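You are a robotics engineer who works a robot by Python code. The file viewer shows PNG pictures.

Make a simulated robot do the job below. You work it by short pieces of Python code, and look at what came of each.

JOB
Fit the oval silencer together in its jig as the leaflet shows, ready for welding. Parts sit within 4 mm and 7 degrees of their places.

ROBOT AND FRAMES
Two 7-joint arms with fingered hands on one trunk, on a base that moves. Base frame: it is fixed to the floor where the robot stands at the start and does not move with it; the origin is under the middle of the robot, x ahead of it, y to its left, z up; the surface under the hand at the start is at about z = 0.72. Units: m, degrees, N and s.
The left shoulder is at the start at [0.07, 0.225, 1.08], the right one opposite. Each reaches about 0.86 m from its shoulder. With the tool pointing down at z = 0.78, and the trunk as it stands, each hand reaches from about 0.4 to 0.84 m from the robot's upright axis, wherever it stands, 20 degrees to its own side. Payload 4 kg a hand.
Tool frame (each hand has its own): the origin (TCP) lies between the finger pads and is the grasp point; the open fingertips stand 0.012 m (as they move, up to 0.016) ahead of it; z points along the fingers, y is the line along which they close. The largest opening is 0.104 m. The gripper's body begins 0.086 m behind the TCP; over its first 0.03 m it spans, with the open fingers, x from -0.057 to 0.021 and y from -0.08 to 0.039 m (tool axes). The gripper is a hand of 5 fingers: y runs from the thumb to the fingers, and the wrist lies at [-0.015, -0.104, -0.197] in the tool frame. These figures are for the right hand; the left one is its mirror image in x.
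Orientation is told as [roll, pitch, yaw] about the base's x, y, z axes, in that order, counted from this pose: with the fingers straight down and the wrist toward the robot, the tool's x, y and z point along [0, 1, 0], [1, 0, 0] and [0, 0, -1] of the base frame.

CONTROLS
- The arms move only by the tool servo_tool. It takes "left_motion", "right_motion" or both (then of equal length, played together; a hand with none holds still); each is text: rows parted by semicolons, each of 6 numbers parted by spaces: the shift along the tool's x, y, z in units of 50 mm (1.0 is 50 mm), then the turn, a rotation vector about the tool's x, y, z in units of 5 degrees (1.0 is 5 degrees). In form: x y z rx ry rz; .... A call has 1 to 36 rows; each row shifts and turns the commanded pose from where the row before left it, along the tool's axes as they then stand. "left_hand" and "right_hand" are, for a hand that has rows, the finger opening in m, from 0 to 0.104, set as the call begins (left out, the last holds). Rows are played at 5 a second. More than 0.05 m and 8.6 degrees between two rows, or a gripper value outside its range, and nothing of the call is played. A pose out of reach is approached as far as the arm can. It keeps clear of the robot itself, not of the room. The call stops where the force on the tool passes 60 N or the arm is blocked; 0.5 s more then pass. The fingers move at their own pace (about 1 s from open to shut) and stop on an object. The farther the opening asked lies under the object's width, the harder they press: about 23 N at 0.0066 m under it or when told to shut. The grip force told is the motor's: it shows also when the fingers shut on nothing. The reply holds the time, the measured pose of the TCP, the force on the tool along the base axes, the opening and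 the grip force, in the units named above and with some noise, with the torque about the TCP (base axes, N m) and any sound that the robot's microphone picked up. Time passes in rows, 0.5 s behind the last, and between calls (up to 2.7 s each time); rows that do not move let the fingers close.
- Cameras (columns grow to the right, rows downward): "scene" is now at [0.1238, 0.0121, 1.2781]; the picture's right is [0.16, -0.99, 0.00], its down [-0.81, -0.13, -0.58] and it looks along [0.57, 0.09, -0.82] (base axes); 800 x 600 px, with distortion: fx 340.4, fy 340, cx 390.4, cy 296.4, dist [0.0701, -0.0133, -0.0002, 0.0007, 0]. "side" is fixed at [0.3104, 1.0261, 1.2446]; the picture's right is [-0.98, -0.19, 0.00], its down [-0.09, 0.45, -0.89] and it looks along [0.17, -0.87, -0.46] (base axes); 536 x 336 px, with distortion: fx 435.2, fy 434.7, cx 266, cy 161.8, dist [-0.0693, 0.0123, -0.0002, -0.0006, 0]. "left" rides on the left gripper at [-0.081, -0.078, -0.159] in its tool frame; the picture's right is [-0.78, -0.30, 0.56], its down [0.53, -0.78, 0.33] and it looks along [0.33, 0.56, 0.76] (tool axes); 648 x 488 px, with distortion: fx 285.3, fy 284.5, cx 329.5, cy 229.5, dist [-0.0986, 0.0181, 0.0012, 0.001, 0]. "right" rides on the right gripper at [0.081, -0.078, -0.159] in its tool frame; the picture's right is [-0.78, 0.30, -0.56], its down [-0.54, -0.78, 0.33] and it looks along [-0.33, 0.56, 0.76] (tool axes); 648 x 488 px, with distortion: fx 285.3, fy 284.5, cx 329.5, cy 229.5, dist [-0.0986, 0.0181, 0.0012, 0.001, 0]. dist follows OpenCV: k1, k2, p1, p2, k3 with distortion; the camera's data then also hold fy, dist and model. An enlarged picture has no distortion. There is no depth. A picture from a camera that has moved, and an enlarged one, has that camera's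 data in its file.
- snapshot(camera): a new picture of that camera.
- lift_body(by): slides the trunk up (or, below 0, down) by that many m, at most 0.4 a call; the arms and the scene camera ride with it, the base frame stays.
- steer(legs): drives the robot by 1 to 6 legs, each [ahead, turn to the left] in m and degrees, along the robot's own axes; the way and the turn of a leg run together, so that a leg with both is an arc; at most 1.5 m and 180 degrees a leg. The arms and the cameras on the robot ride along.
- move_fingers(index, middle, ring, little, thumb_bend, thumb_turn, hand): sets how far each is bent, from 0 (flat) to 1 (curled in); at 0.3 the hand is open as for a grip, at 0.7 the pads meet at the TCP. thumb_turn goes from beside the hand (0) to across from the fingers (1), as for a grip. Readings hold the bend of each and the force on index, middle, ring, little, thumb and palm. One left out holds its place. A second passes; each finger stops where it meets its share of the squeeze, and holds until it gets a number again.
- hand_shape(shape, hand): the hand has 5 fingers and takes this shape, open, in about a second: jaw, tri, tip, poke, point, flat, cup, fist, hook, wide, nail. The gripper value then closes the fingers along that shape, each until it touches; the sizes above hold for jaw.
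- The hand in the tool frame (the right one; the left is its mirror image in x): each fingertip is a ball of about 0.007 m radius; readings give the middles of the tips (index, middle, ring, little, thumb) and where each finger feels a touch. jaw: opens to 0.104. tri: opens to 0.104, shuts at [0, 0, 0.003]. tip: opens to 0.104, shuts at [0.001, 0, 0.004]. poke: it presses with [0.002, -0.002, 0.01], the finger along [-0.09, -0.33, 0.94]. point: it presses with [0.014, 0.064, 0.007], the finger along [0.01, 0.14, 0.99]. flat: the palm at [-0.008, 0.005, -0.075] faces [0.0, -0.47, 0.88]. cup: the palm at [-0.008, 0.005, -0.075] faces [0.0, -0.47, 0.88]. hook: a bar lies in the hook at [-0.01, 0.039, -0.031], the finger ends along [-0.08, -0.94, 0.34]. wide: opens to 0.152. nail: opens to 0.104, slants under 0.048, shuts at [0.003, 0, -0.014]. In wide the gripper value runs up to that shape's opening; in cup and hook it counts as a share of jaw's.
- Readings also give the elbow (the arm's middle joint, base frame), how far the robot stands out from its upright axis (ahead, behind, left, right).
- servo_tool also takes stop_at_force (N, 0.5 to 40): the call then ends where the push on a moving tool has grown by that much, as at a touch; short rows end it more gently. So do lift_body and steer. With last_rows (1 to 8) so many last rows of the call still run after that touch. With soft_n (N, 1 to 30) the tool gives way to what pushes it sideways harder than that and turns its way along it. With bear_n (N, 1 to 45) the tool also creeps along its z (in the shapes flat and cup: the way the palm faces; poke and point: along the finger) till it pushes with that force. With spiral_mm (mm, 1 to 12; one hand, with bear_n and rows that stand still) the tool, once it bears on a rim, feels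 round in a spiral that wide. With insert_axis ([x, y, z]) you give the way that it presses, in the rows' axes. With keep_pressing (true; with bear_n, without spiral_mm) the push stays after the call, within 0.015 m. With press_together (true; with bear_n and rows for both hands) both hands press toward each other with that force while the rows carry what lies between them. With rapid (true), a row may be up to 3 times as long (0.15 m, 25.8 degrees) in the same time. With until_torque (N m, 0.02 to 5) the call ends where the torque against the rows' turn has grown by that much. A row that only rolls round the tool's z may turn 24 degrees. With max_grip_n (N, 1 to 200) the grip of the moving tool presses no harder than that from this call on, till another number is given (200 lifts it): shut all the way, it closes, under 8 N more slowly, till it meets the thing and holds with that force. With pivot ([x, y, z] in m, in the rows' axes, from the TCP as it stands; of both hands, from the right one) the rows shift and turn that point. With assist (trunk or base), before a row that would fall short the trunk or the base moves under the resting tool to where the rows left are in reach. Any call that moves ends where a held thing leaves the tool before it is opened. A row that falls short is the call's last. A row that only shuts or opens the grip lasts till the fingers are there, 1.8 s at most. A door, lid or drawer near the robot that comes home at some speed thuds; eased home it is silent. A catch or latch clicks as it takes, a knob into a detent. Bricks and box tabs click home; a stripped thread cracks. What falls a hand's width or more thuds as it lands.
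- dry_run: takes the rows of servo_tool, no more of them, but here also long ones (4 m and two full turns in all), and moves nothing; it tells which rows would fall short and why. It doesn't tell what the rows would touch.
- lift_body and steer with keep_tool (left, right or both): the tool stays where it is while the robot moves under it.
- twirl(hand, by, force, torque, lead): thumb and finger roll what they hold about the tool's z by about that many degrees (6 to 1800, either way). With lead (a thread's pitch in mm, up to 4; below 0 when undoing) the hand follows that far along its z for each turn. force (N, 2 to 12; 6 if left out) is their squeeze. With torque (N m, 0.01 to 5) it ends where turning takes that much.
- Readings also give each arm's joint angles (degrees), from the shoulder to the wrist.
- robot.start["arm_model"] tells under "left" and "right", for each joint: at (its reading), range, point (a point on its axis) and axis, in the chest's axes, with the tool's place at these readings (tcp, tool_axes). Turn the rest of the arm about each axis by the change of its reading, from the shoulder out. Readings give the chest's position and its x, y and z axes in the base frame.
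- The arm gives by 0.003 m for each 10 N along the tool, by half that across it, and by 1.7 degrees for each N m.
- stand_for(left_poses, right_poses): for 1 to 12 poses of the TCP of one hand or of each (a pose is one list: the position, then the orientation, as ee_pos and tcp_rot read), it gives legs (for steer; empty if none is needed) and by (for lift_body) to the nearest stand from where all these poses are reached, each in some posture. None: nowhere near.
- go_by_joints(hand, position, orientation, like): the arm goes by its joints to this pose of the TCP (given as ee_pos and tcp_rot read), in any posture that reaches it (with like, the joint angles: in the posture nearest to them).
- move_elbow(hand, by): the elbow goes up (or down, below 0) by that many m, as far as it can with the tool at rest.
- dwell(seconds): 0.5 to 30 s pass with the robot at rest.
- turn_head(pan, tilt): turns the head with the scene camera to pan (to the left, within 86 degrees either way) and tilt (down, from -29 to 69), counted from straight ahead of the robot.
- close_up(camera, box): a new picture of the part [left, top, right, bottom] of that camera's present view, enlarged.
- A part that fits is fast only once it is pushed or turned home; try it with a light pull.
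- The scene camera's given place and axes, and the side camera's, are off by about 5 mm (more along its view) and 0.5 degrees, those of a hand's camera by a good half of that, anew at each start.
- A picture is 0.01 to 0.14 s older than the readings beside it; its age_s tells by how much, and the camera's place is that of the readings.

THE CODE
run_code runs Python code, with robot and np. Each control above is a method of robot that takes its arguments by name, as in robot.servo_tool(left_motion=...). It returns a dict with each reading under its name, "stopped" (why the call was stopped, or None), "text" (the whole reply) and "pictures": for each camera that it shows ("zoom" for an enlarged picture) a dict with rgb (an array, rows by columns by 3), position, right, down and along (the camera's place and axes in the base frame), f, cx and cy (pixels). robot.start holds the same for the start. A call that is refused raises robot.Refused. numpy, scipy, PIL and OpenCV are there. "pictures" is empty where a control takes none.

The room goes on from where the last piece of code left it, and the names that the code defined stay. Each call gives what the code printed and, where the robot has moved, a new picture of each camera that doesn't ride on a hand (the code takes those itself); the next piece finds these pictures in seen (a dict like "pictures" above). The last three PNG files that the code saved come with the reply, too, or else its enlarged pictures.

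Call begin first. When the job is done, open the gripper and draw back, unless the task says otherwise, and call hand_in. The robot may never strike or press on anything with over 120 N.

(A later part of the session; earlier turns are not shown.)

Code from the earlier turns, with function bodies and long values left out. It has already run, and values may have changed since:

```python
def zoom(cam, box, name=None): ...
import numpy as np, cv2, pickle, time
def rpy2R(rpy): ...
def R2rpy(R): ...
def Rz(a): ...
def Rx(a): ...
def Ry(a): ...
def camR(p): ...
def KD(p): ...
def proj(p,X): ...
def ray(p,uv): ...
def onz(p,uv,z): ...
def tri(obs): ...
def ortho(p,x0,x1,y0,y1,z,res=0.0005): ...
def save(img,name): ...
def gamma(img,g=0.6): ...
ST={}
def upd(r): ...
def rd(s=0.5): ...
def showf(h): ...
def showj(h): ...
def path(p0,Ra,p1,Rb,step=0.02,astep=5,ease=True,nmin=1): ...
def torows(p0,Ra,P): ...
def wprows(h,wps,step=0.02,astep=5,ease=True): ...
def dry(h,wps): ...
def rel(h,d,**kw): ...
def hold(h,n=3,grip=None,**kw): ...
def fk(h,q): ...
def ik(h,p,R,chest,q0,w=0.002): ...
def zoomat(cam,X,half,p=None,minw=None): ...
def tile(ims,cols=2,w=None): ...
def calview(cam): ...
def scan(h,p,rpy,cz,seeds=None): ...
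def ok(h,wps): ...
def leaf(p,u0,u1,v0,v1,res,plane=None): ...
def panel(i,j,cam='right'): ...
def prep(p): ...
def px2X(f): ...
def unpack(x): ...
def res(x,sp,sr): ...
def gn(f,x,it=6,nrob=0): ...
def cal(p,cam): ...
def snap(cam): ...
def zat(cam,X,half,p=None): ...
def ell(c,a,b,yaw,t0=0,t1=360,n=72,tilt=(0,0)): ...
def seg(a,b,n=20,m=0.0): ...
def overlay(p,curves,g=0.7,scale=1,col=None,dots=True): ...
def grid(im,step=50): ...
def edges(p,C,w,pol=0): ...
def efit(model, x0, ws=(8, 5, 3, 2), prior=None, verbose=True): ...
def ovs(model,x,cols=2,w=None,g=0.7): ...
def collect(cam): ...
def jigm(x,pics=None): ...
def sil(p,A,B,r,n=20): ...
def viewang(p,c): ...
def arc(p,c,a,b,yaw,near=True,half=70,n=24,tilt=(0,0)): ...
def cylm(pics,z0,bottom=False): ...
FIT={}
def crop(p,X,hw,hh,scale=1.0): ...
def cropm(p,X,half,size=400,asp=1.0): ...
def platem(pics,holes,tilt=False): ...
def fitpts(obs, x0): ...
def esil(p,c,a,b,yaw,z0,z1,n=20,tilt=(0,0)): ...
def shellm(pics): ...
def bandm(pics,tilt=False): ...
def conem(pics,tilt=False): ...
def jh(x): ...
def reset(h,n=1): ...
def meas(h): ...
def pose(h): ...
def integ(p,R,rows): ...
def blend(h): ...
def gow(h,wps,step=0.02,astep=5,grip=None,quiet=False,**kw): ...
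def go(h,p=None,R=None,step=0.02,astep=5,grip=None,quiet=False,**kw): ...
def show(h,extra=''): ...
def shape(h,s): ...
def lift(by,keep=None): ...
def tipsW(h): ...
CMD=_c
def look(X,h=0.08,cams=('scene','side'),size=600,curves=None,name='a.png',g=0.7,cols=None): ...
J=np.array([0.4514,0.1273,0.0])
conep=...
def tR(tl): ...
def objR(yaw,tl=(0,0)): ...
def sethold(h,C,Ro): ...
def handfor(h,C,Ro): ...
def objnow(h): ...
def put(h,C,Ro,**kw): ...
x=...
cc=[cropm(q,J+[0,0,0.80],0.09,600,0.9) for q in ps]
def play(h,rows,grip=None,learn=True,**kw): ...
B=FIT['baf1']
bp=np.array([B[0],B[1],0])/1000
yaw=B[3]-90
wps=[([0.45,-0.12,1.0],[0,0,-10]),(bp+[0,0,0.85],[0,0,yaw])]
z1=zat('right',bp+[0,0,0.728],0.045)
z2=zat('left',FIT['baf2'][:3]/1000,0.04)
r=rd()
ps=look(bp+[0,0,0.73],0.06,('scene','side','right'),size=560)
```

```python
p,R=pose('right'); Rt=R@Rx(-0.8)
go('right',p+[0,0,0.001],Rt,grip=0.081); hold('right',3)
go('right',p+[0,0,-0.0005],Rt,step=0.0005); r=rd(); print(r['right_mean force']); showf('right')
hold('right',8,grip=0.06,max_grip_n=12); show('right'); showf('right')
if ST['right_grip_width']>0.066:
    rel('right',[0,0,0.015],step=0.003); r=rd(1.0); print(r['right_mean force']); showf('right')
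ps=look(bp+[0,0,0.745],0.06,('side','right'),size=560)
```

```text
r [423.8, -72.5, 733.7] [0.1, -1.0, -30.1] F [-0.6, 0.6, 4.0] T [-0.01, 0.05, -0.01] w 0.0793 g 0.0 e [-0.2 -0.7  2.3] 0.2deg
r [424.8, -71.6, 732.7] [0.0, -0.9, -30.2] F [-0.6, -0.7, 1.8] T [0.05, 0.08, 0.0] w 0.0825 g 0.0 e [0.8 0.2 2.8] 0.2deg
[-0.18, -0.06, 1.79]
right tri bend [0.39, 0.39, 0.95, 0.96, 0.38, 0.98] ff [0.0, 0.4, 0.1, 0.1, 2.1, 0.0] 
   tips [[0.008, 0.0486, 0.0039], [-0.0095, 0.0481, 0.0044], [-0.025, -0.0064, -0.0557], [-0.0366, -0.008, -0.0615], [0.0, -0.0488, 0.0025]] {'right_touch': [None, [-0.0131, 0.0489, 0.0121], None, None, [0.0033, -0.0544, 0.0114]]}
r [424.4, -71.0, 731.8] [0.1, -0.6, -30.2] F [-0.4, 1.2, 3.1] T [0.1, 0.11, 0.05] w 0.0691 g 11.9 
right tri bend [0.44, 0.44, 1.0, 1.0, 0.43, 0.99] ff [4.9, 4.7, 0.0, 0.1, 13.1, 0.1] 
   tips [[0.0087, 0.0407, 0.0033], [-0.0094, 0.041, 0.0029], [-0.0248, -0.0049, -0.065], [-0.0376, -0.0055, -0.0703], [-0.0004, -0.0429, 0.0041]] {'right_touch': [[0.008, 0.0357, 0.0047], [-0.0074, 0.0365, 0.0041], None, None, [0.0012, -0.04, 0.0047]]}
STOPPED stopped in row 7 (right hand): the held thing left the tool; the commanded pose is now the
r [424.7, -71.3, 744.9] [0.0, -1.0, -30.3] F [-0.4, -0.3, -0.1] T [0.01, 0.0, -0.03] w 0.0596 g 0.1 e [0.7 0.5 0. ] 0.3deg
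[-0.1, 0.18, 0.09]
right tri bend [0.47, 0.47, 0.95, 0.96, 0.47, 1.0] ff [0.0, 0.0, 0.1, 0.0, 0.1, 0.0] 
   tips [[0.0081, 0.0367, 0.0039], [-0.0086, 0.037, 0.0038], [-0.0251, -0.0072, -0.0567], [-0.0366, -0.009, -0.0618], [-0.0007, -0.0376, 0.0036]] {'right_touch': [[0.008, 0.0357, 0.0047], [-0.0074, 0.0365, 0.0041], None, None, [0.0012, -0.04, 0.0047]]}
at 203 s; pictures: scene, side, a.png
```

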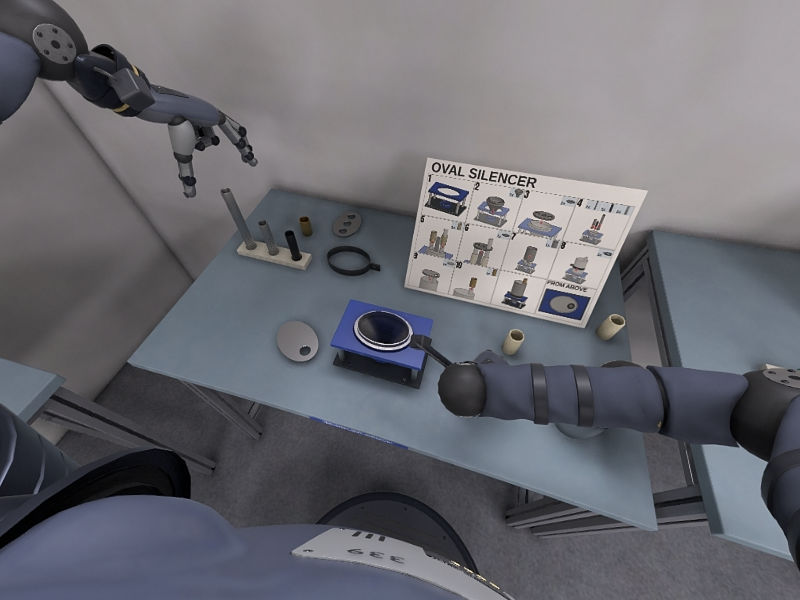

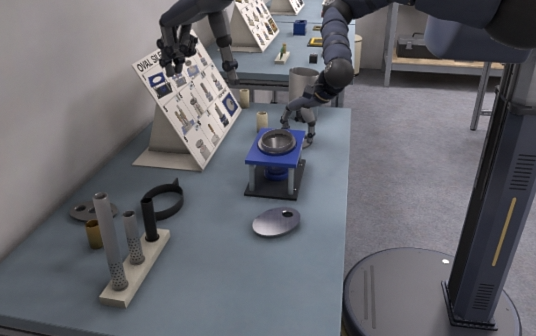

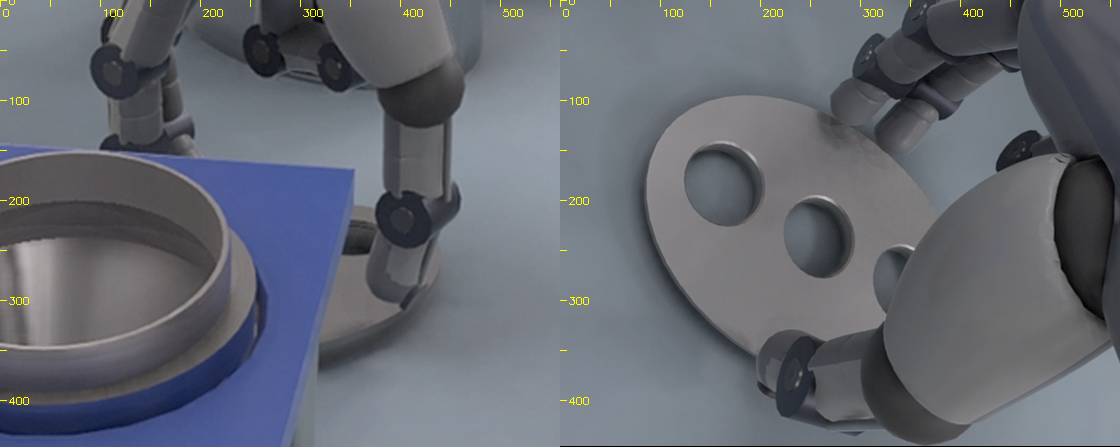

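```python
hold('right',4,grip=0.09)
reset('right'); go('right',bp+[0,0,0.78],[0,0,yaw],step=0.01)
def platep(pics,kind='baf'):
    dims=[53.3,37.4,32,11.9] if kind=='baf' else [56,40,32,11.9]
    m=platem(pics,(-1,0,1) if kind=='baf' else (1,),True)
    return lambda x: m(np.r_[x[:4],dims,x[4:6]])
z1=zat('right',bp+[0,0,0.728],0.06); z2=zat('side',bp+[0,0,0.728],0.06)
x=efit(platep([z1]),np.r_[B[:2],728,B[3],0,0],ws=(12,8,4,2),prior=[50,50,0.05,50,0.01,0.01])
save(ovs(platep([z1,z2]),x),'a.png')
```

```text
r [423.6, -71.7, 779.2] [0.0, -0.3, -30.1] F [-0.6, 0.7, -0.2] T [0.03, 0.01, -0.05] w 0.091 g 0.1 e [-0.4  0.1 -0.8] 0.3deg
fit [425.04 -75.33 728.02  61.03  -0.    -0.  ] | ri 44/72 0.15, ri 18/28 0.17, ri 18/28 0.17, ri 14/28 0.08
at 206 s; pictures: scene, side, a.png
```

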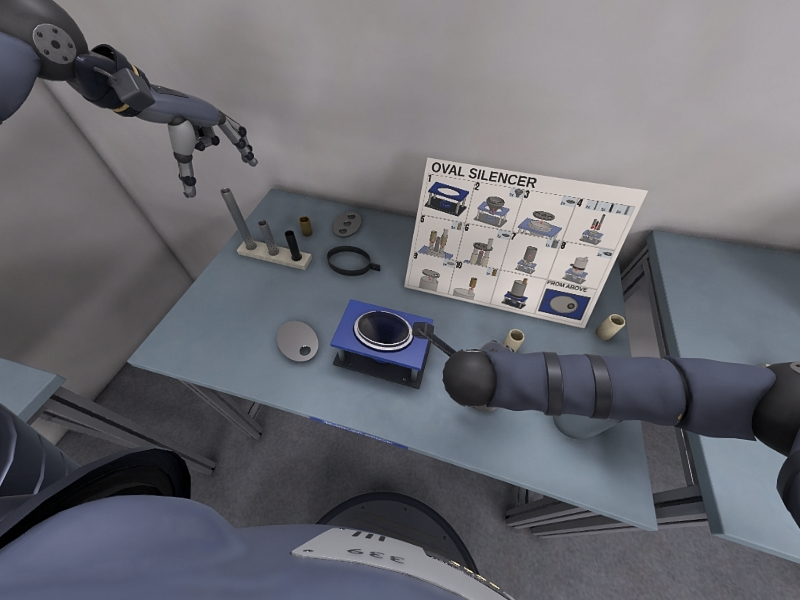

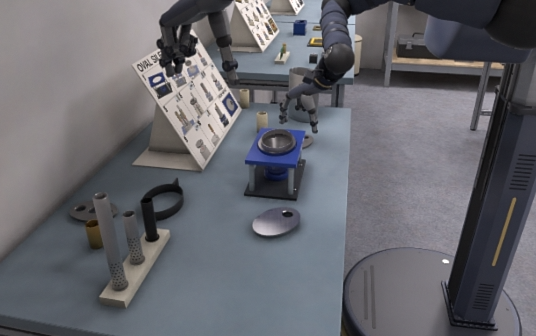

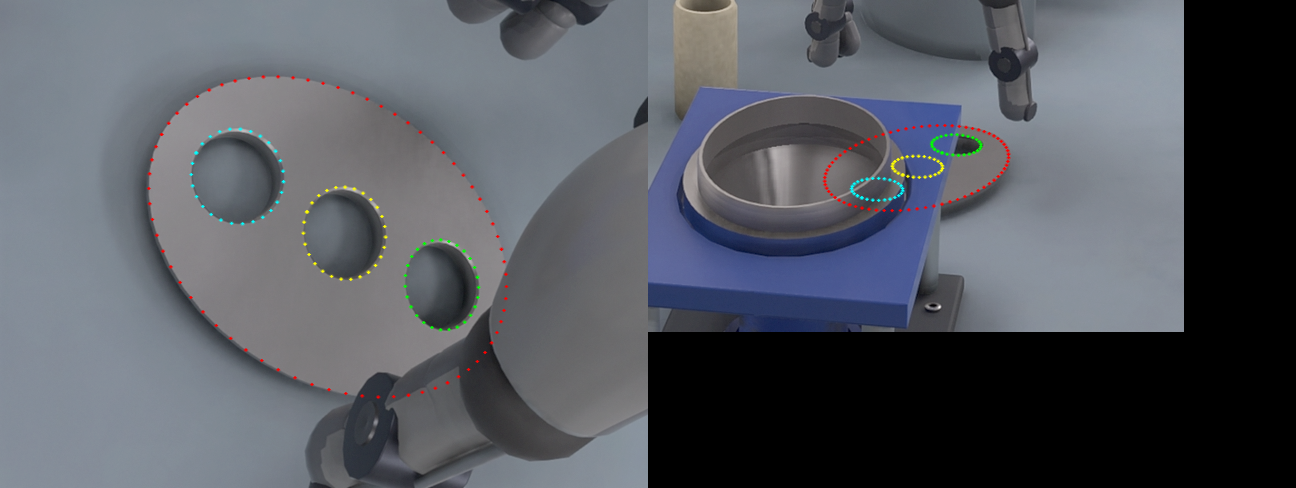

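```python
bp=np.array([x[0],x[1],0])/1000; yaw=x[3]-90
def fs(h):
    t=np.array(ST[h+'_fingertips'])[[0,1,4]]*1000; tc=ST.get(h+'_touch') or [None]*5
    print('   z%.1f F'%(ST[h+'_ee_pos'][2]*1000),ST.get(h+'_mean force'),'w',ST[h+'_grip_width'],'ff',[ST[h+'_finger forces'][i] for i in (0,1,4)],'tips',np.round(t,1).tolist(),'touch',[None if tc[i] is None else np.round(np.array(tc[i])*1000,1).tolist() for i in (0,1,4)])
go('right',bp+[0,0,0.74],[0,0,yaw],step=0.008,grip=0.084,quiet=True)
for z in (0.7315,0.730,0.7285,0.727):
    go('right',bp+[0,0,z],None,step=0.001,learn=False,quiet=True); rd(); fs('right')
    if ST['right_mean force'][2]>10: break
```

```text
z732.5 F [-0.57, -0.3, 2.27] w 0.0836 ff [0.0, 2.3, 0.1] tips [[8.7, 48.9, 5.0], [-9.3, 49.6, 4.2], [-0.3, -50.0, 2.6]] touch [None, [-11.4, 50.3, 12.1], None]
   z732.0 F [-0.96, -0.15, 4.07] w 0.0836 ff [0.1, 5.2, 0.0] tips [[8.7, 48.9, 5.0], [-8.9, 48.4, 2.7], [-0.3, -50.0, 2.6]] touch [None, [-10.6, 50.5, 12.4], None]
   z732.2 F [-1.06, -0.43, 7.45] w 0.084 ff [0.0, 7.2, 0.1] tips [[8.7, 48.9, 5.0], [-9.5, 49.5, 4.1], [-0.3, -50.0, 2.6]] touch [None, [-10.7, 49.2, 13.0], None]
r [426.0, -75.0, 731.5] [0.0, -0.5, -28.9] F [-1.5, -0.9, 8.8] T [-0.26, -0.29, -0.08] w 0.0835 g 0.1 e [1.  0.3 4.5] 0.6deg
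   z731.5 F [-1.75, 0.1, 8.56] w 0.0835 ff [0.0, 8.7, 0.3] tips [[8.7, 48.9, 5.0], [-8.1, 49.1, 3.1], [-0.3, -50.0, 2.6]] touch [None, [-11.2, 50.1, 10.1], [-0.4, -50.9, 9.8]]
at 214 s; pictures: scene, side
```

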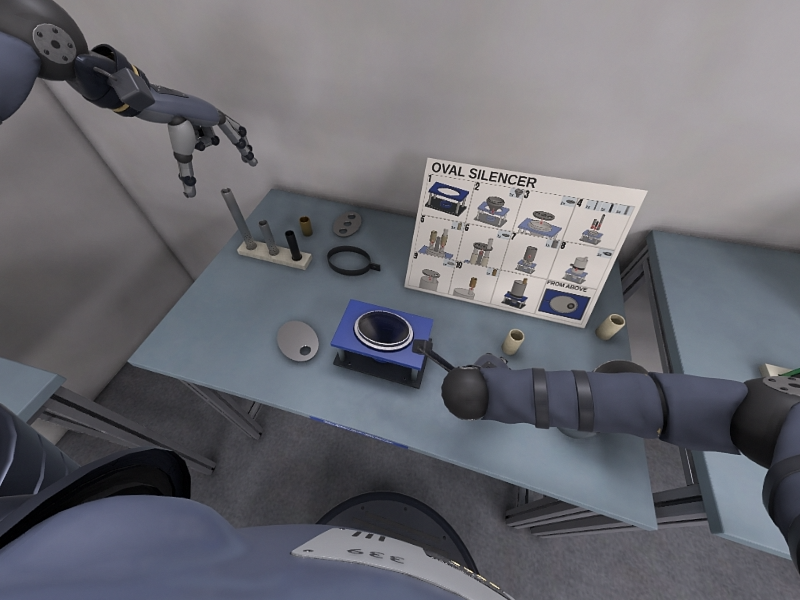

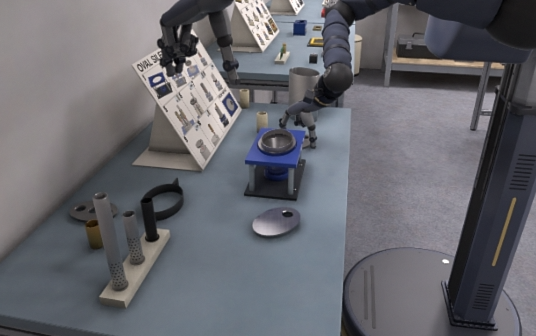

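```python
go('right',bp+[0,0,0.75],None,step=0.005,quiet=True)
shape('right','tip'); hold('right',4,grip=0.084)
go('right',bp+[0,0,0.736],[0,0,yaw],step=0.005,quiet=True)
for z in (0.7315,0.730,0.7285,0.727,0.7255):
    go('right',bp+[0,0,z],None,step=0.001,learn=False,quiet=True); rd(); fs('right')
    if ST['right_mean force'][2]>7: break
```

```text
z732.8 F [0.4, 0.26, -0.22] w 0.0844 ff [0.0, 0.1, 0.1] tips [[0.1, 48.7, 4.2], [-8.9, -4.2, -47.2], [0.2, -50.0, 2.9]] touch [None, [-11.2, 50.1, 10.1], [-0.4, -50.9, 9.8]]
   z730.6 F [-0.19, -0.27, 0.38] w 0.0844 ff [0.2, 0.0, 0.2] tips [[0.1, 48.7, 4.2], [-8.9, -4.2, -47.2], [0.2, -50.0, 2.9]] touch [None, [-11.2, 50.1, 10.1], [-0.4, -50.9, 9.8]]
   z730.1 F [-0.73, 0.2, 4.7] w 0.085 ff [2.9, 0.0, 1.4] tips [[0.1, 48.7, 4.2], [-8.9, -4.2, -47.2], [0.2, -50.0, 2.9]] touch [[2.4, 53.6, 10.4], None, [1.7, -53.8, 9.3]]
   z730.1 F [0.6, -1.06, 7.07] w 0.084 ff [2.4, 0.0, 4.4] tips [[-0.8, 50.5, 4.0], [-8.9, -4.2, -47.2], [0.2, -50.0, 2.9]] touch [[3.2, 53.8, 10.0], None, [2.4, -54.7, 10.1]]
at 226 s; pictures: scene, side
```

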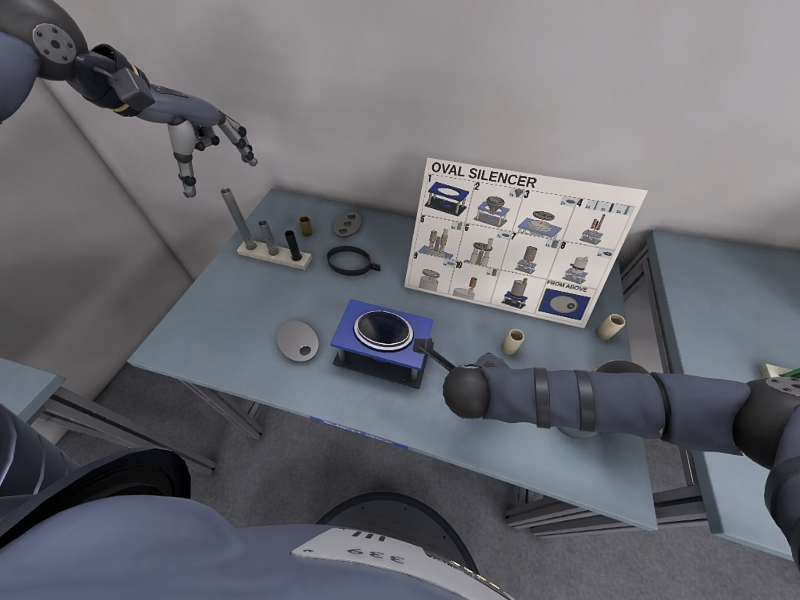

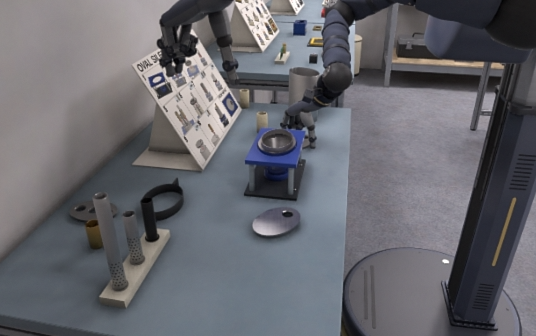

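```python
go('right',bp+[0,0,0.7283],None,learn=False,quiet=True)
hold('right',10,grip=0.06,max_grip_n=8); rd(); fs('right')
for z in (0.731,0.733,0.736,0.742):
    r=go('right',bp+[0,0,z],None,step=0.001,learn=False,quiet=True); rd(); fs('right')
    if r['stopped'] or ST['right_grip_width']<0.066: break
ps=look(bp+[0,0,0.74],0.06,('side','right'),size=560)
```

```text
z731.5 F [-0.09, -0.42, 6.79] w 0.0716 ff [9.8, 0.1, 8.9] tips [[0.2, 43.0, 3.7], [-9.3, -2.5, -58.5], [-0.7, -43.1, 3.1]] touch [[1.0, 40.9, 6.6], None, [1.8, -41.9, 6.0]]
   z731.6 F [1.0, 0.36, 2.6] w 0.0712 ff [9.3, 0.0, 8.0] tips [[0.2, 43.0, 3.7], [-9.3, -2.5, -58.5], [-0.7, -43.1, 3.1]] touch [[1.7, 39.3, 5.5], None, [0.8, -38.9, 3.6]]
   z731.4 F [0.13, -0.31, -0.74] w 0.0711 ff [7.0, 0.1, 7.1] tips [[0.2, 43.0, 3.7], [-9.3, -2.5, -58.5], [0.7, -43.4, 2.3]] touch [[-0.2, 37.5, 4.5], None, [1.3, -37.7, 4.5]]
   z737.2 F [0.99, -0.29, 2.68] w 0.0612 ff [3.1, 0.0, 4.2] tips [[0.4, 37.9, 4.9], [-9.3, -3.1, -55.9], [-0.2, -39.1, 3.2]] touch [[-0.2, 31.5, 4.1], None, [-0.8, -39.5, 10.2]]
at 234 s; pictures: scene, side, a.png
```

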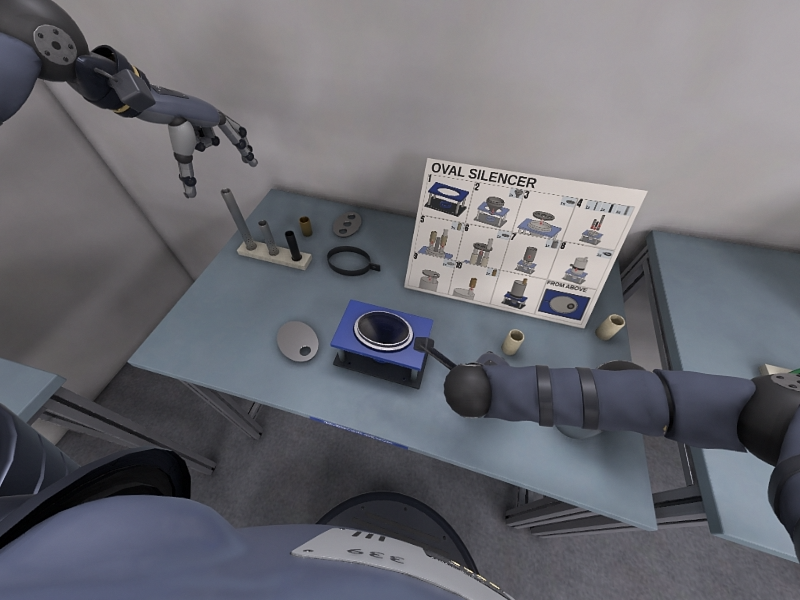

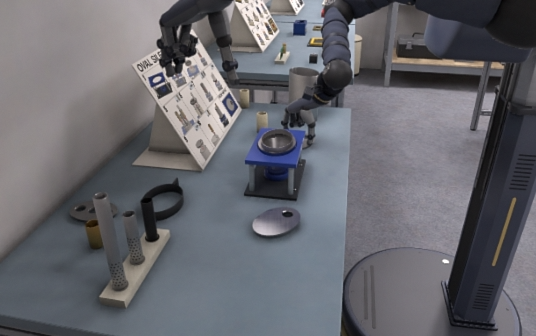

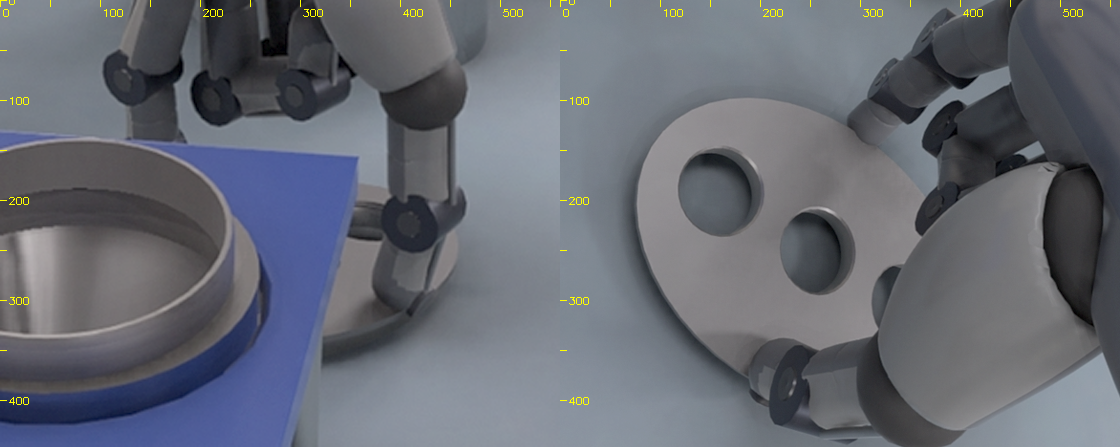

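```python
hold('right',4,grip=0.09)
go('right',bp+[0,0,0.79],[0,0,yaw],step=0.008)
z1=zat('right',bp+[0,0,0.728],0.06)
x=efit(platep([z1]),np.r_[bp[:2]*1000,728,yaw+90,0,0],ws=(16,12,8,4,2),prior=[50,50,0.05,50,0.01,0.01]); B1=x
shape('right','tri')
for b in (0.3,0.25,0.2):
    upd(robot.move_fingers(hand='right',index=b,middle=b,thumb_bend=b)); print(b,ST['right_shape'],ST['right_bend']); fs('right')
bp=np.array([x[0],x[1],0])/1000; yaw=x[3]
wps=[(bp+[0,0,0.88],None),(bp+[0,0,0.88],[0,0,yaw]),(bp+[0,0,0.78],None)]
if ok('right',wps+[(bp+[0,0,0.73],None),(bp+[0,0,0.88],None),(J+[0,0,0.88],[0,0,90]),(J+[0,0,0.83],None)]):
    gow('right',wps); showj('right'); fs('right')
ps=look(bp+[0,0,0.755],0.08,('scene','right'),size=560)
```

```text
r [425.7, -75.1, 790.7] [-0.1, -0.1, -28.9] F [-0.2, 0.3, 0.5] T [-0.03, 0.0, -0.02] w 0.0893 g 0.0 e [0.7 0.2 0.7] 0.2deg
fit [421.57 -73.19 728.55  60.05   0.    -0.  ] | ri 49/72 0.08, ri 19/28 0.10, ri 19/28 0.17, ri 17/28 0.07
0.3 fingers [0.31, 0.3, 0.95, 0.96, 0.3, 0.97]
   z790.5 F [-0.29, -0.1, 0.16] w 0.1022 ff [0.0, 0.0, 0.1] tips [[5.8, 58.4, 3.1], [-10.4, 59.1, 4.1], [-0.1, -59.9, 2.2]] touch [[-0.2, 31.5, 4.1], None, [-0.8, -39.5, 10.2]]
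0.25 fingers [0.28, 0.25, 0.95, 0.96, 0.2, 0.97]
   z790.5 F [0.07, 0.21, 0.09] w 0.1113 ff [0.0, 0.0, 0.0] tips [[7.5, 63.0, 1.0], [-10.5, 67.0, 3.2], [0.0, -62.6, 0.8]] touch [[-0.2, 31.5, 4.1], None, [-0.8, -39.5, 10.2]]
0.2 fingers [0.2, 0.2, 0.95, 0.96, 0.11, 0.97]
   z790.5 F [-0.09, 0.2, -0.28] w 0.1248 ff [0.1, 0.0, 0.1] tips [[8.2, 72.0, -3.5], [-11.1, 75.5, 1.2], [-0.6, -67.0, -1.7]] touch [[-0.2, 31.5, 4.1], None, [-0.8, -39.5, 10.2]]
r [421.8, -73.5, 780.0] [0.2, -0.2, 60.2] F [0.8, -0.1, 0.3] T [-0.04, 0.01, -0.04] w 0.1257 g 0.1 e [ 0.2 -0.3  0. ] 0.3deg
right q [78.9, 41.3, -120.3, 112.9, 37.6, -27.3, 41.2] elbow [0.3224, -0.4297, 1.1385] chest [0.0002, 0.0001, 1.1998]
   z780.0 F [-0.09, 0.2, -0.28] w 0.1257 ff [0.0, 0.1, 0.1] tips [[8.4, 72.9, -4.1], [-11.1, 75.5, 1.2], [-0.6, -67.0, -1.7]] touch [[-0.2, 31.5, 4.1], None, [-0.8, -39.5, 10.2]]
at 250 s; pictures: scene, side, a.png
```

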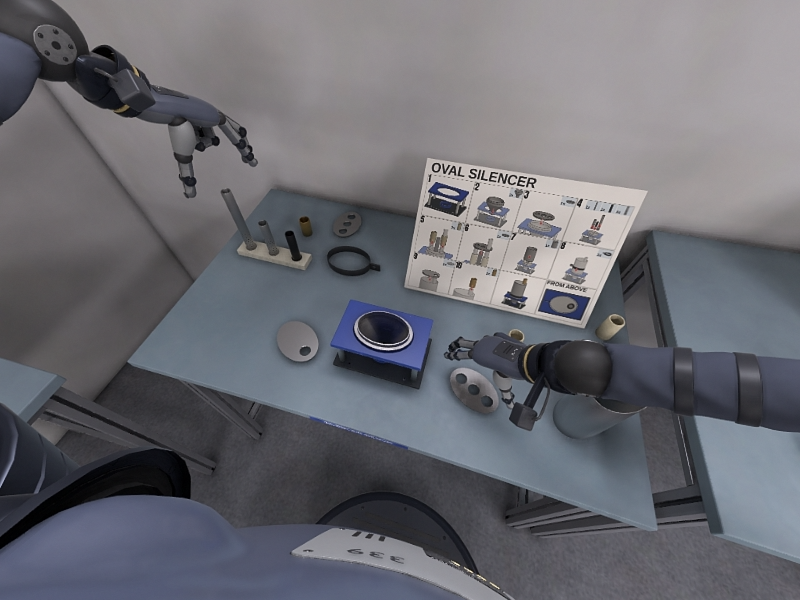

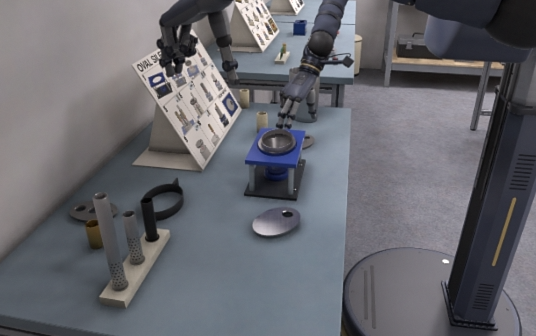

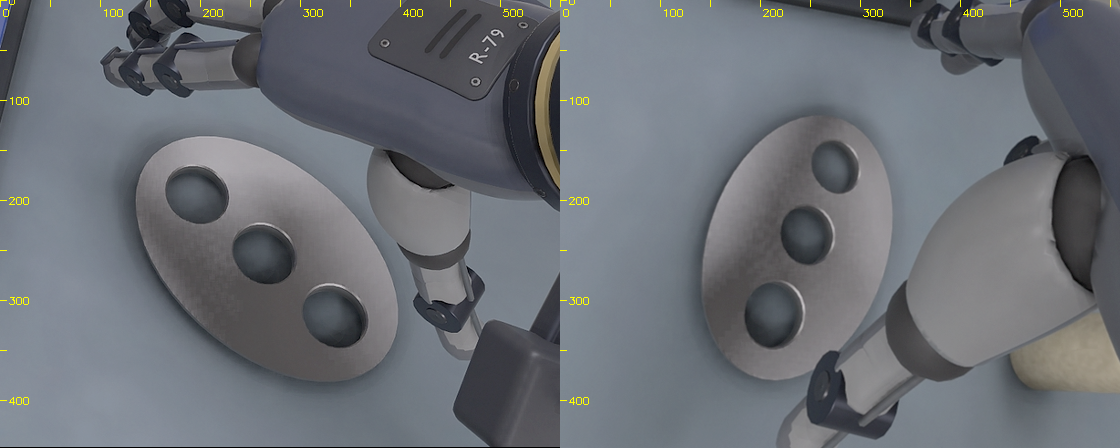

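```python
shape('right','wide'); hold('right',5,grip=0.114); fs('right')
Rg=rpy2R([0,0,yaw])@Ry(-4.0)@Rx(-0.8)
pg=bp+rpy2R([0,0,yaw])[:,0]*0.0015
go('right',pg+[0,0,0.74],Rg,step=0.008,quiet=True); go('right',pg+[0,0,0.734],Rg,step=0.003,quiet=True)
for z in (0.731,0.7295,0.728,0.7265,0.725):
    go('right',pg+[0,0,z],None,step=0.001,learn=False,quiet=True); rd(); fs('right')
    if ST['right_mean force'][2]>7: break
print(ST['right_finger forces'])
```

```text
z780.3 F [0.07, 0.02, -0.07] w 0.1141 ff [0.1, 0.0, 0.0] tips [[5.7, 63.6, -0.2], [-10.7, 63.8, 0.6], [0.2, -63.5, -1.6]] touch [[-0.2, 31.5, 4.1], None, [-0.8, -39.5, 10.2]]
   z730.9 F [-0.21, -0.09, -0.29] w 0.1141 ff [0.0, 0.1, 0.1] tips [[5.7, 63.6, -0.2], [-10.7, 63.8, 0.6], [0.2, -63.5, -1.6]] touch [[-0.2, 31.5, 4.1], None, [-0.8, -39.5, 10.2]]
   z729.5 F [0.04, -0.46, 0.17] w 0.1141 ff [0.0, 0.0, 0.0] tips [[5.7, 63.6, -0.2], [-10.7, 63.8, 0.6], [0.2, -63.5, -1.6]] touch [[-0.2, 31.5, 4.1], None, [-0.8, -39.5, 10.2]]
   z728.3 F [-0.15, 0.34, -0.07] w 0.1141 ff [0.0, 0.0, 0.1] tips [[5.7, 63.6, -0.2], [-10.7, 63.8, 0.6], [0.2, -63.5, -1.6]] touch [[-0.2, 31.5, 4.1], None, [-0.8, -39.5, 10.2]]
   z728.1 F [0.01, -0.1, 0.5] w 0.1141 ff [0.1, 0.8, 0.1] tips [[5.7, 63.6, -0.2], [-10.7, 63.8, 0.6], [0.2, -63.5, -1.6]] touch [None, [-6.8, 67.2, 9.2], None]
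   z727.6 F [-0.32, -1.43, 4.97] w 0.1146 ff [0.1, 3.9, 1.2] tips [[5.7, 63.6, -0.2], [-10.7, 63.8, 0.6], [0.0, -65.6, -0.8]] touch [None, [-7.0, 67.0, 9.1], [-0.5, -65.3, 5.6]]
[0.1, 3.9, 0.0, 0.0, 1.2, 0.1]
at 262 s; pictures: scene, side
```

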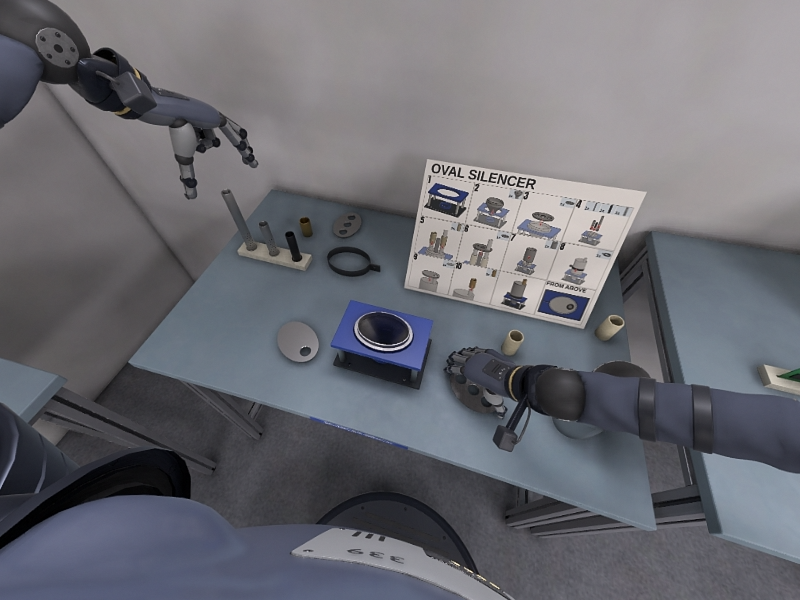

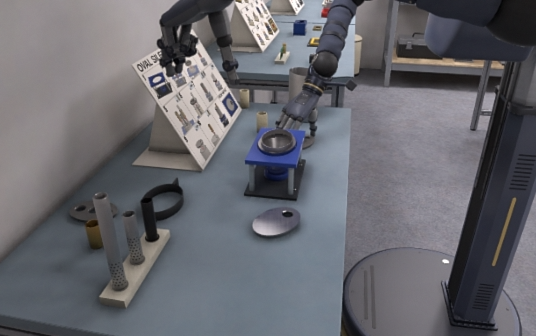

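```python
go('right',pg+[0,0,0.75],rpy2R([0,0,yaw]),step=0.005,quiet=True)
shape('right','tip')
upd(robot.move_fingers(hand='right',index=0.265,thumb_bend=0.24)); fs('right'); print(ST['right_bend'])
Rg=rpy2R([0,0,yaw])@Rx(-0.5)
pg=bp-rpy2R([0,0,yaw])[:,0]*0.002
go('right',pg+[0,0,0.734],Rg,step=0.004,quiet=True)
for z in (0.7295,0.728,0.7265,0.725):
    go('right',pg+[0,0,z],None,step=0.001,learn=False,quiet=True); rd(); fs('right')
    if ST['right_mean force'][2]>5: break
ps=look(bp+[0,0,0.735],0.07,('scene','right'),size=560)
```

```text
z749.0 F [0.03, -0.01, -0.01] w 0.1124 ff [0.1, 0.0, 0.0] tips [[6.5, 62.7, 0.4], [-9.2, -3.5, -47.1], [-1.1, -64.9, -0.3]] touch [None, [-7.0, 67.0, 9.1], [-0.5, -65.3, 5.6]]
[0.27, 0.93, 0.95, 0.95, 0.25, 0.97]
   z729.4 F [-0.09, 0.38, -0.1] w 0.1134 ff [0.0, 0.1, 0.1] tips [[7.5, 63.3, 1.3], [-9.2, -3.5, -47.1], [-1.1, -64.9, -0.3]] touch [None, [-7.0, 67.0, 9.1], [-0.5, -65.3, 5.6]]
   z727.5 F [-0.15, -0.03, 0.11] w 0.1134 ff [0.0, 0.0, 0.1] tips [[7.5, 63.3, 1.3], [-9.2, -3.5, -47.1], [-1.1, -64.9, -0.3]] touch [None, [-7.0, 67.0, 9.1], [-0.5, -65.3, 5.6]]
   z727.3 F [0.07, 0.3, 0.07] w 0.1137 ff [0.0, 0.1, 0.4] tips [[7.5, 63.3, 1.3], [-9.2, -3.5, -47.1], [-1.1, -65.3, 0.2]] touch [None, None, [-0.9, -65.8, 6.6]]
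   z725.3 F [0.18, 0.06, 2.52] w 0.1117 ff [1.3, 0.1, 1.3] tips [[7.1, 63.2, 0.9], [-9.2, -3.5, -47.1], [-1.9, -63.7, 0.0]] touch [[6.9, 63.2, 6.6], None, [-1.2, -63.6, 6.3]]
at 273 s; pictures: scene, side, a.png
```

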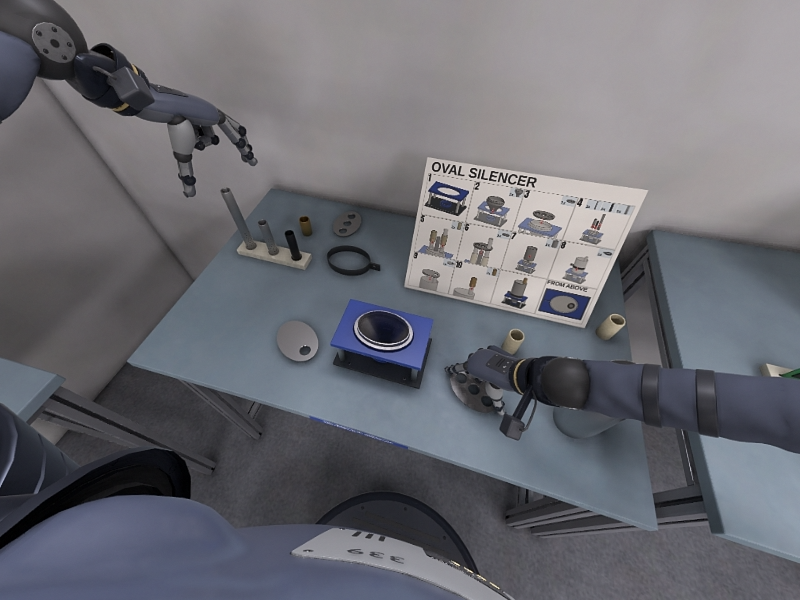

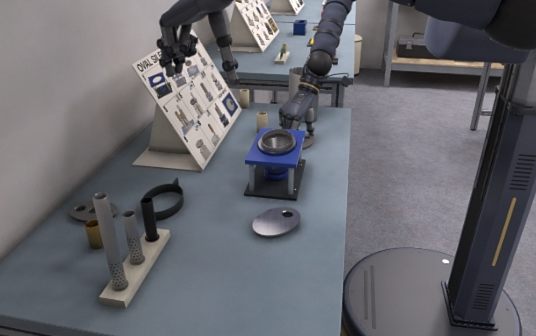

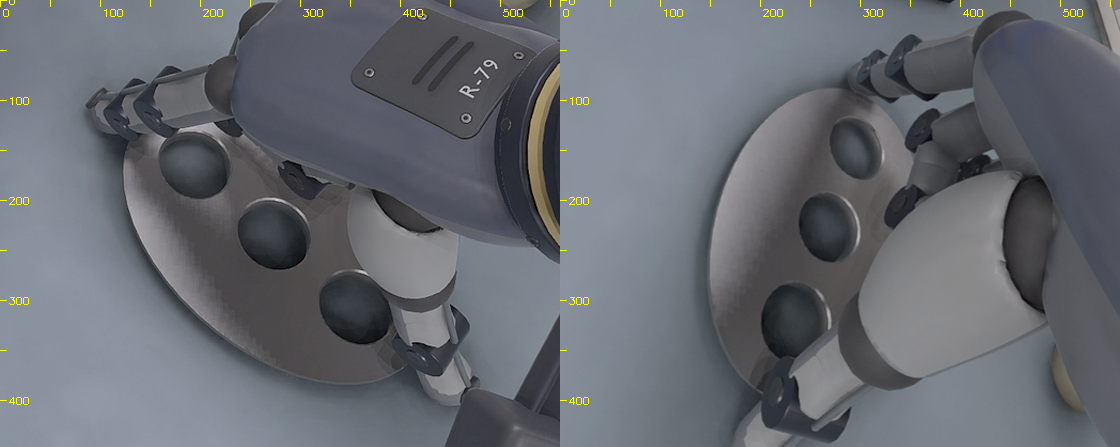

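```python
Rg=rpy2R([0,0,yaw])@Rx(-0.5)@Rz(3.2); pg=bp-Rg[:,0]*0.003; pg[2]=0
go('right',pg+[0,0,0.730],None,step=0.003,quiet=True,learn=False); go('right',pg+[0,0,0.730],Rg,quiet=True,learn=False); go('right',pg+[0,0,0.7255],Rg,step=0.001,quiet=True,learn=False,max_grip_n=8)
upd(robot.move_fingers(hand='right',index=0.40,thumb_bend=0.40)); rd(); fs('right'); print(ST['right_bend'],ST['right_grip_force'])
for z in (0.728,0.730,0.733,0.74):
    r=go('right',pg+[0,0,z],None,step=0.001,learn=False,quiet=True); rd(); fs('right')
    if r['stopped'] or ST['right_grip_width']<0.095: break
ps=look(bp+[0,0,0.74],0.07,('scene','right'),size=560)
```

```text
STOPPED stopped in row 2 (right hand): the held thing left the tool; the commanded pose is now the
   z728.1 F [0.26, 0.17, 1.98] w 0.1086 ff [0.7, 0.0, 1.6] tips [[6.6, 62.3, 2.1], [-9.2, -3.5, -47.1], [1.5, -62.9, 0.9]] touch [[6.8, 58.9, 7.4], None, [1.6, -62.9, 6.0]]
[0.28, 0.93, 0.95, 0.95, 0.26, 1.0] 1.1
STOPPED stopped in row 5 (right hand): the held thing left the tool; the commanded pose is now the
   z729.4 F [-0.38, -0.12, 0.22] w 0.1088 ff [0.0, 0.0, 0.6] tips [[6.4, 63.1, 0.6], [-9.2, -3.5, -47.1], [-0.7, -60.6, 1.7]] touch [None, None, [0.6, -56.7, 4.0]]
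at 280 s; pictures: scene, side, a.png
```

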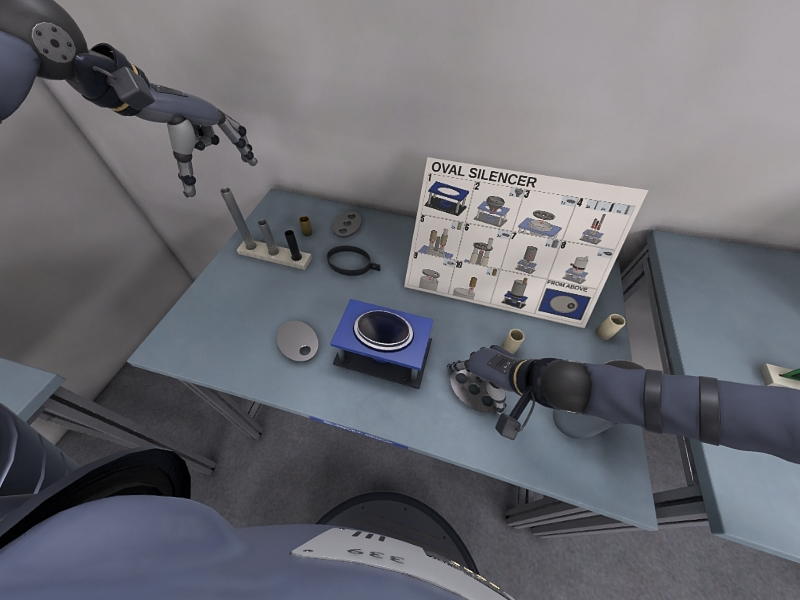

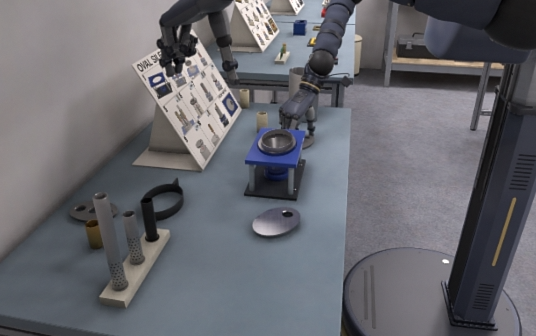

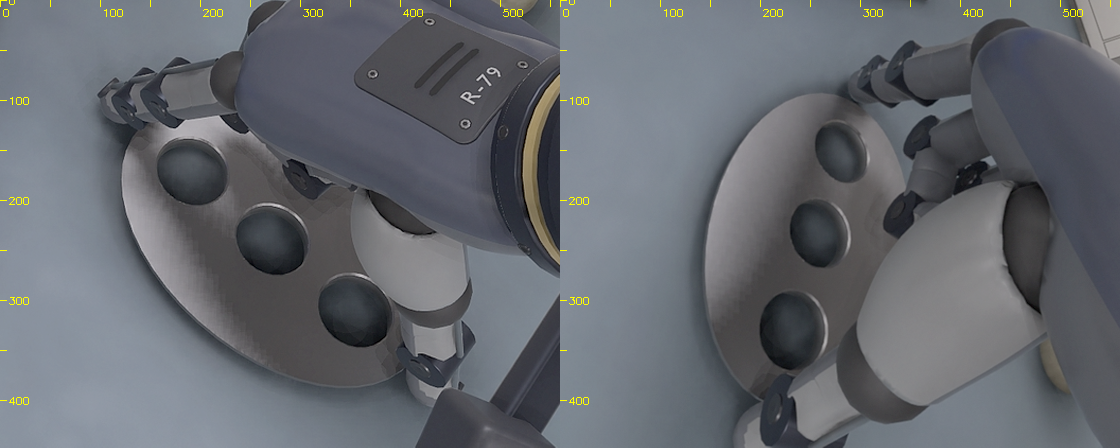

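```python
reset('right'); go('right',pg+[0,0,0.735],Rg,step=0.003,quiet=True); go('right',pg+[0,0,0.7295],Rg,step=0.001,quiet=True)
upd(robot.move_fingers(hand='right',index=0.40,thumb_bend=0.40)); rd(); fs('right'); print(ST['right_bend'],ST['right_grip_force'])
for z in (0.727,0.725):
    r=go('right',pg+[0,0,z],None,step=0.001,learn=False,quiet=True); rd(); fs('right')
```

```text
z729.6 F [0.85, 0.36, 1.65] w 0.102 ff [2.7, 0.0, 1.6] tips [[5.5, 60.2, 2.1], [-9.2, -3.5, -47.1], [-12.0, -56.0, 0.3]] touch [[6.3, 54.3, 3.4], None, [-10.0, -49.5, 1.4]]
[0.28, 0.93, 0.95, 0.95, 0.33, 0.97] 1.9
   z728.6 F [0.57, -0.07, 4.2] w 0.1032 ff [2.8, 0.0, 2.7] tips [[5.5, 60.2, 2.1], [-9.2, -3.5, -47.1], [-13.6, -55.5, 0.6]] touch [[5.6, 54.0, 0.9], None, [-9.3, -51.5, -0.4]]
   z726.8 F [1.08, 0.08, 5.39] w 0.1037 ff [2.7, 0.0, 3.7] tips [[5.9, 60.3, 2.2], [-9.2, -3.5, -47.1], [-13.9, -56.6, -0.3]] touch [[6.1, 54.1, 0.8], None, [-10.6, -52.7, 2.1]]
at 288 s; pictures: scene, side
```

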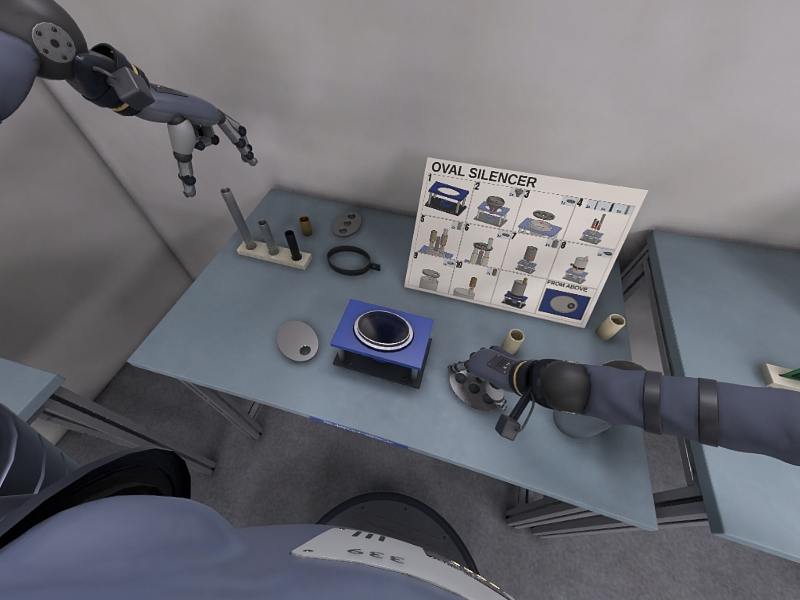

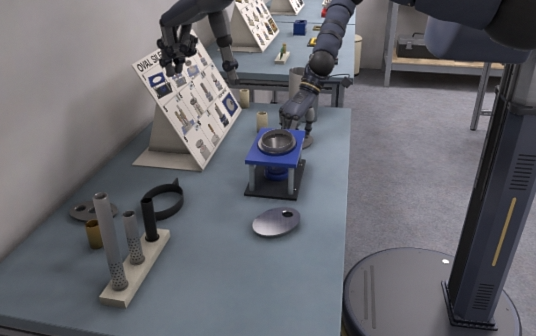

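```python
ps=look(bp+[0,0,0.73],0.07,('scene','right'),size=560,name=None)
x=efit(platep(ps[:1]),np.r_[bp[:2]*1000,728,yaw,0,0],ws=(40,30,20,12,8,4,2),prior=[50,50,0.05,50,0.01,0.01])
cc=[cropm(q,bp+[0,0,0.73],0.085,600,0.9) for q in ps]
save(ovs(platep(cc),x,2),'a.png'); print(tipsW('right')); print(ST['right_bend'])
```

```text
fit [423.55 -72.85 728.    66.14  -0.    -0.  ] | sc 24/72 0.22, sc 9/28 0.24, sc 15/28 0.06, sc 8/28 0.69
[[ 0.4522 -0.0211  0.7234]
 [ 0.4296 -0.0832  0.7721]
 [ 0.4402 -0.0949  0.7803]
 [ 0.4512 -0.1021  0.7859]
 [ 0.4047 -0.1298  0.7248]]
[0.28, 0.93, 0.95, 0.95, 0.33, 0.97]
at 288 s; pictures: a.png
```

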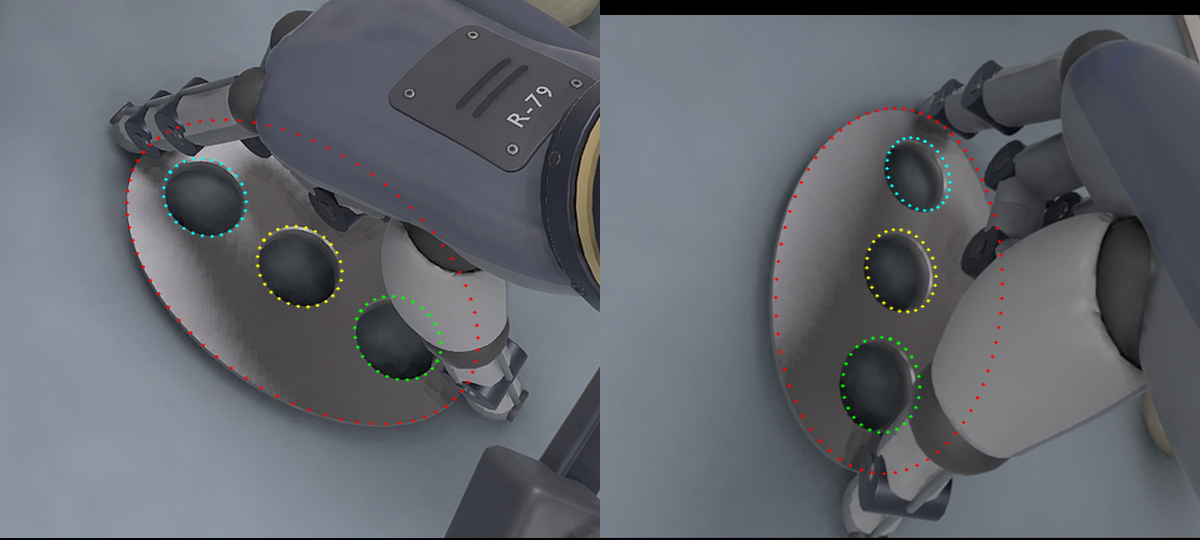

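```python
for z in (0.728,0.731,0.735,0.742):
    r=go('right',pg+[0,0,z],None,step=0.001,learn=False,quiet=True); rd(1.0); fs('right')
    if r['stopped'] or ST['right_grip_width']<0.095: break
ps=look(bp+[0,0,0.74],0.07,('scene','side','right'),size=560)
```

```text
z727.9 F [0.45, -0.48, 2.16] w 0.1031 ff [1.8, 0.0, 2.3] tips [[6.2, 60.2, 2.0], [-9.2, -3.5, -47.1], [-13.5, -56.0, 0.5]] touch [[6.6, 54.1, 1.5], None, [-10.0, -51.2, 0.8]]
   z731.2 F [-0.01, -0.27, -0.05] w 0.1023 ff [1.3, 0.1, 1.5] tips [[6.2, 60.2, 2.0], [-9.2, -3.5, -47.1], [-11.9, -56.9, -0.2]] touch [[5.9, 53.9, 2.9], None, [-9.9, -49.2, 2.1]]
   z733.7 F [0.23, 0.07, 0.29] w 0.1001 ff [0.3, 0.0, 0.2] tips [[5.9, 58.6, 3.3], [-9.2, -3.5, -47.1], [-10.5, -55.2, -0.4]] touch [[5.5, 54.4, 7.6], None, None]
   z740.1 F [-0.1, 0.12, -0.08] w 0.0993 ff [0.0, 0.0, 0.0] tips [[5.9, 56.5, 3.3], [-9.2, -3.5, -47.1], [-10.4, -56.3, -0.1]] touch [[5.5, 54.4, 7.6], None, None]
at 298 s; pictures: scene, side, a.png
```

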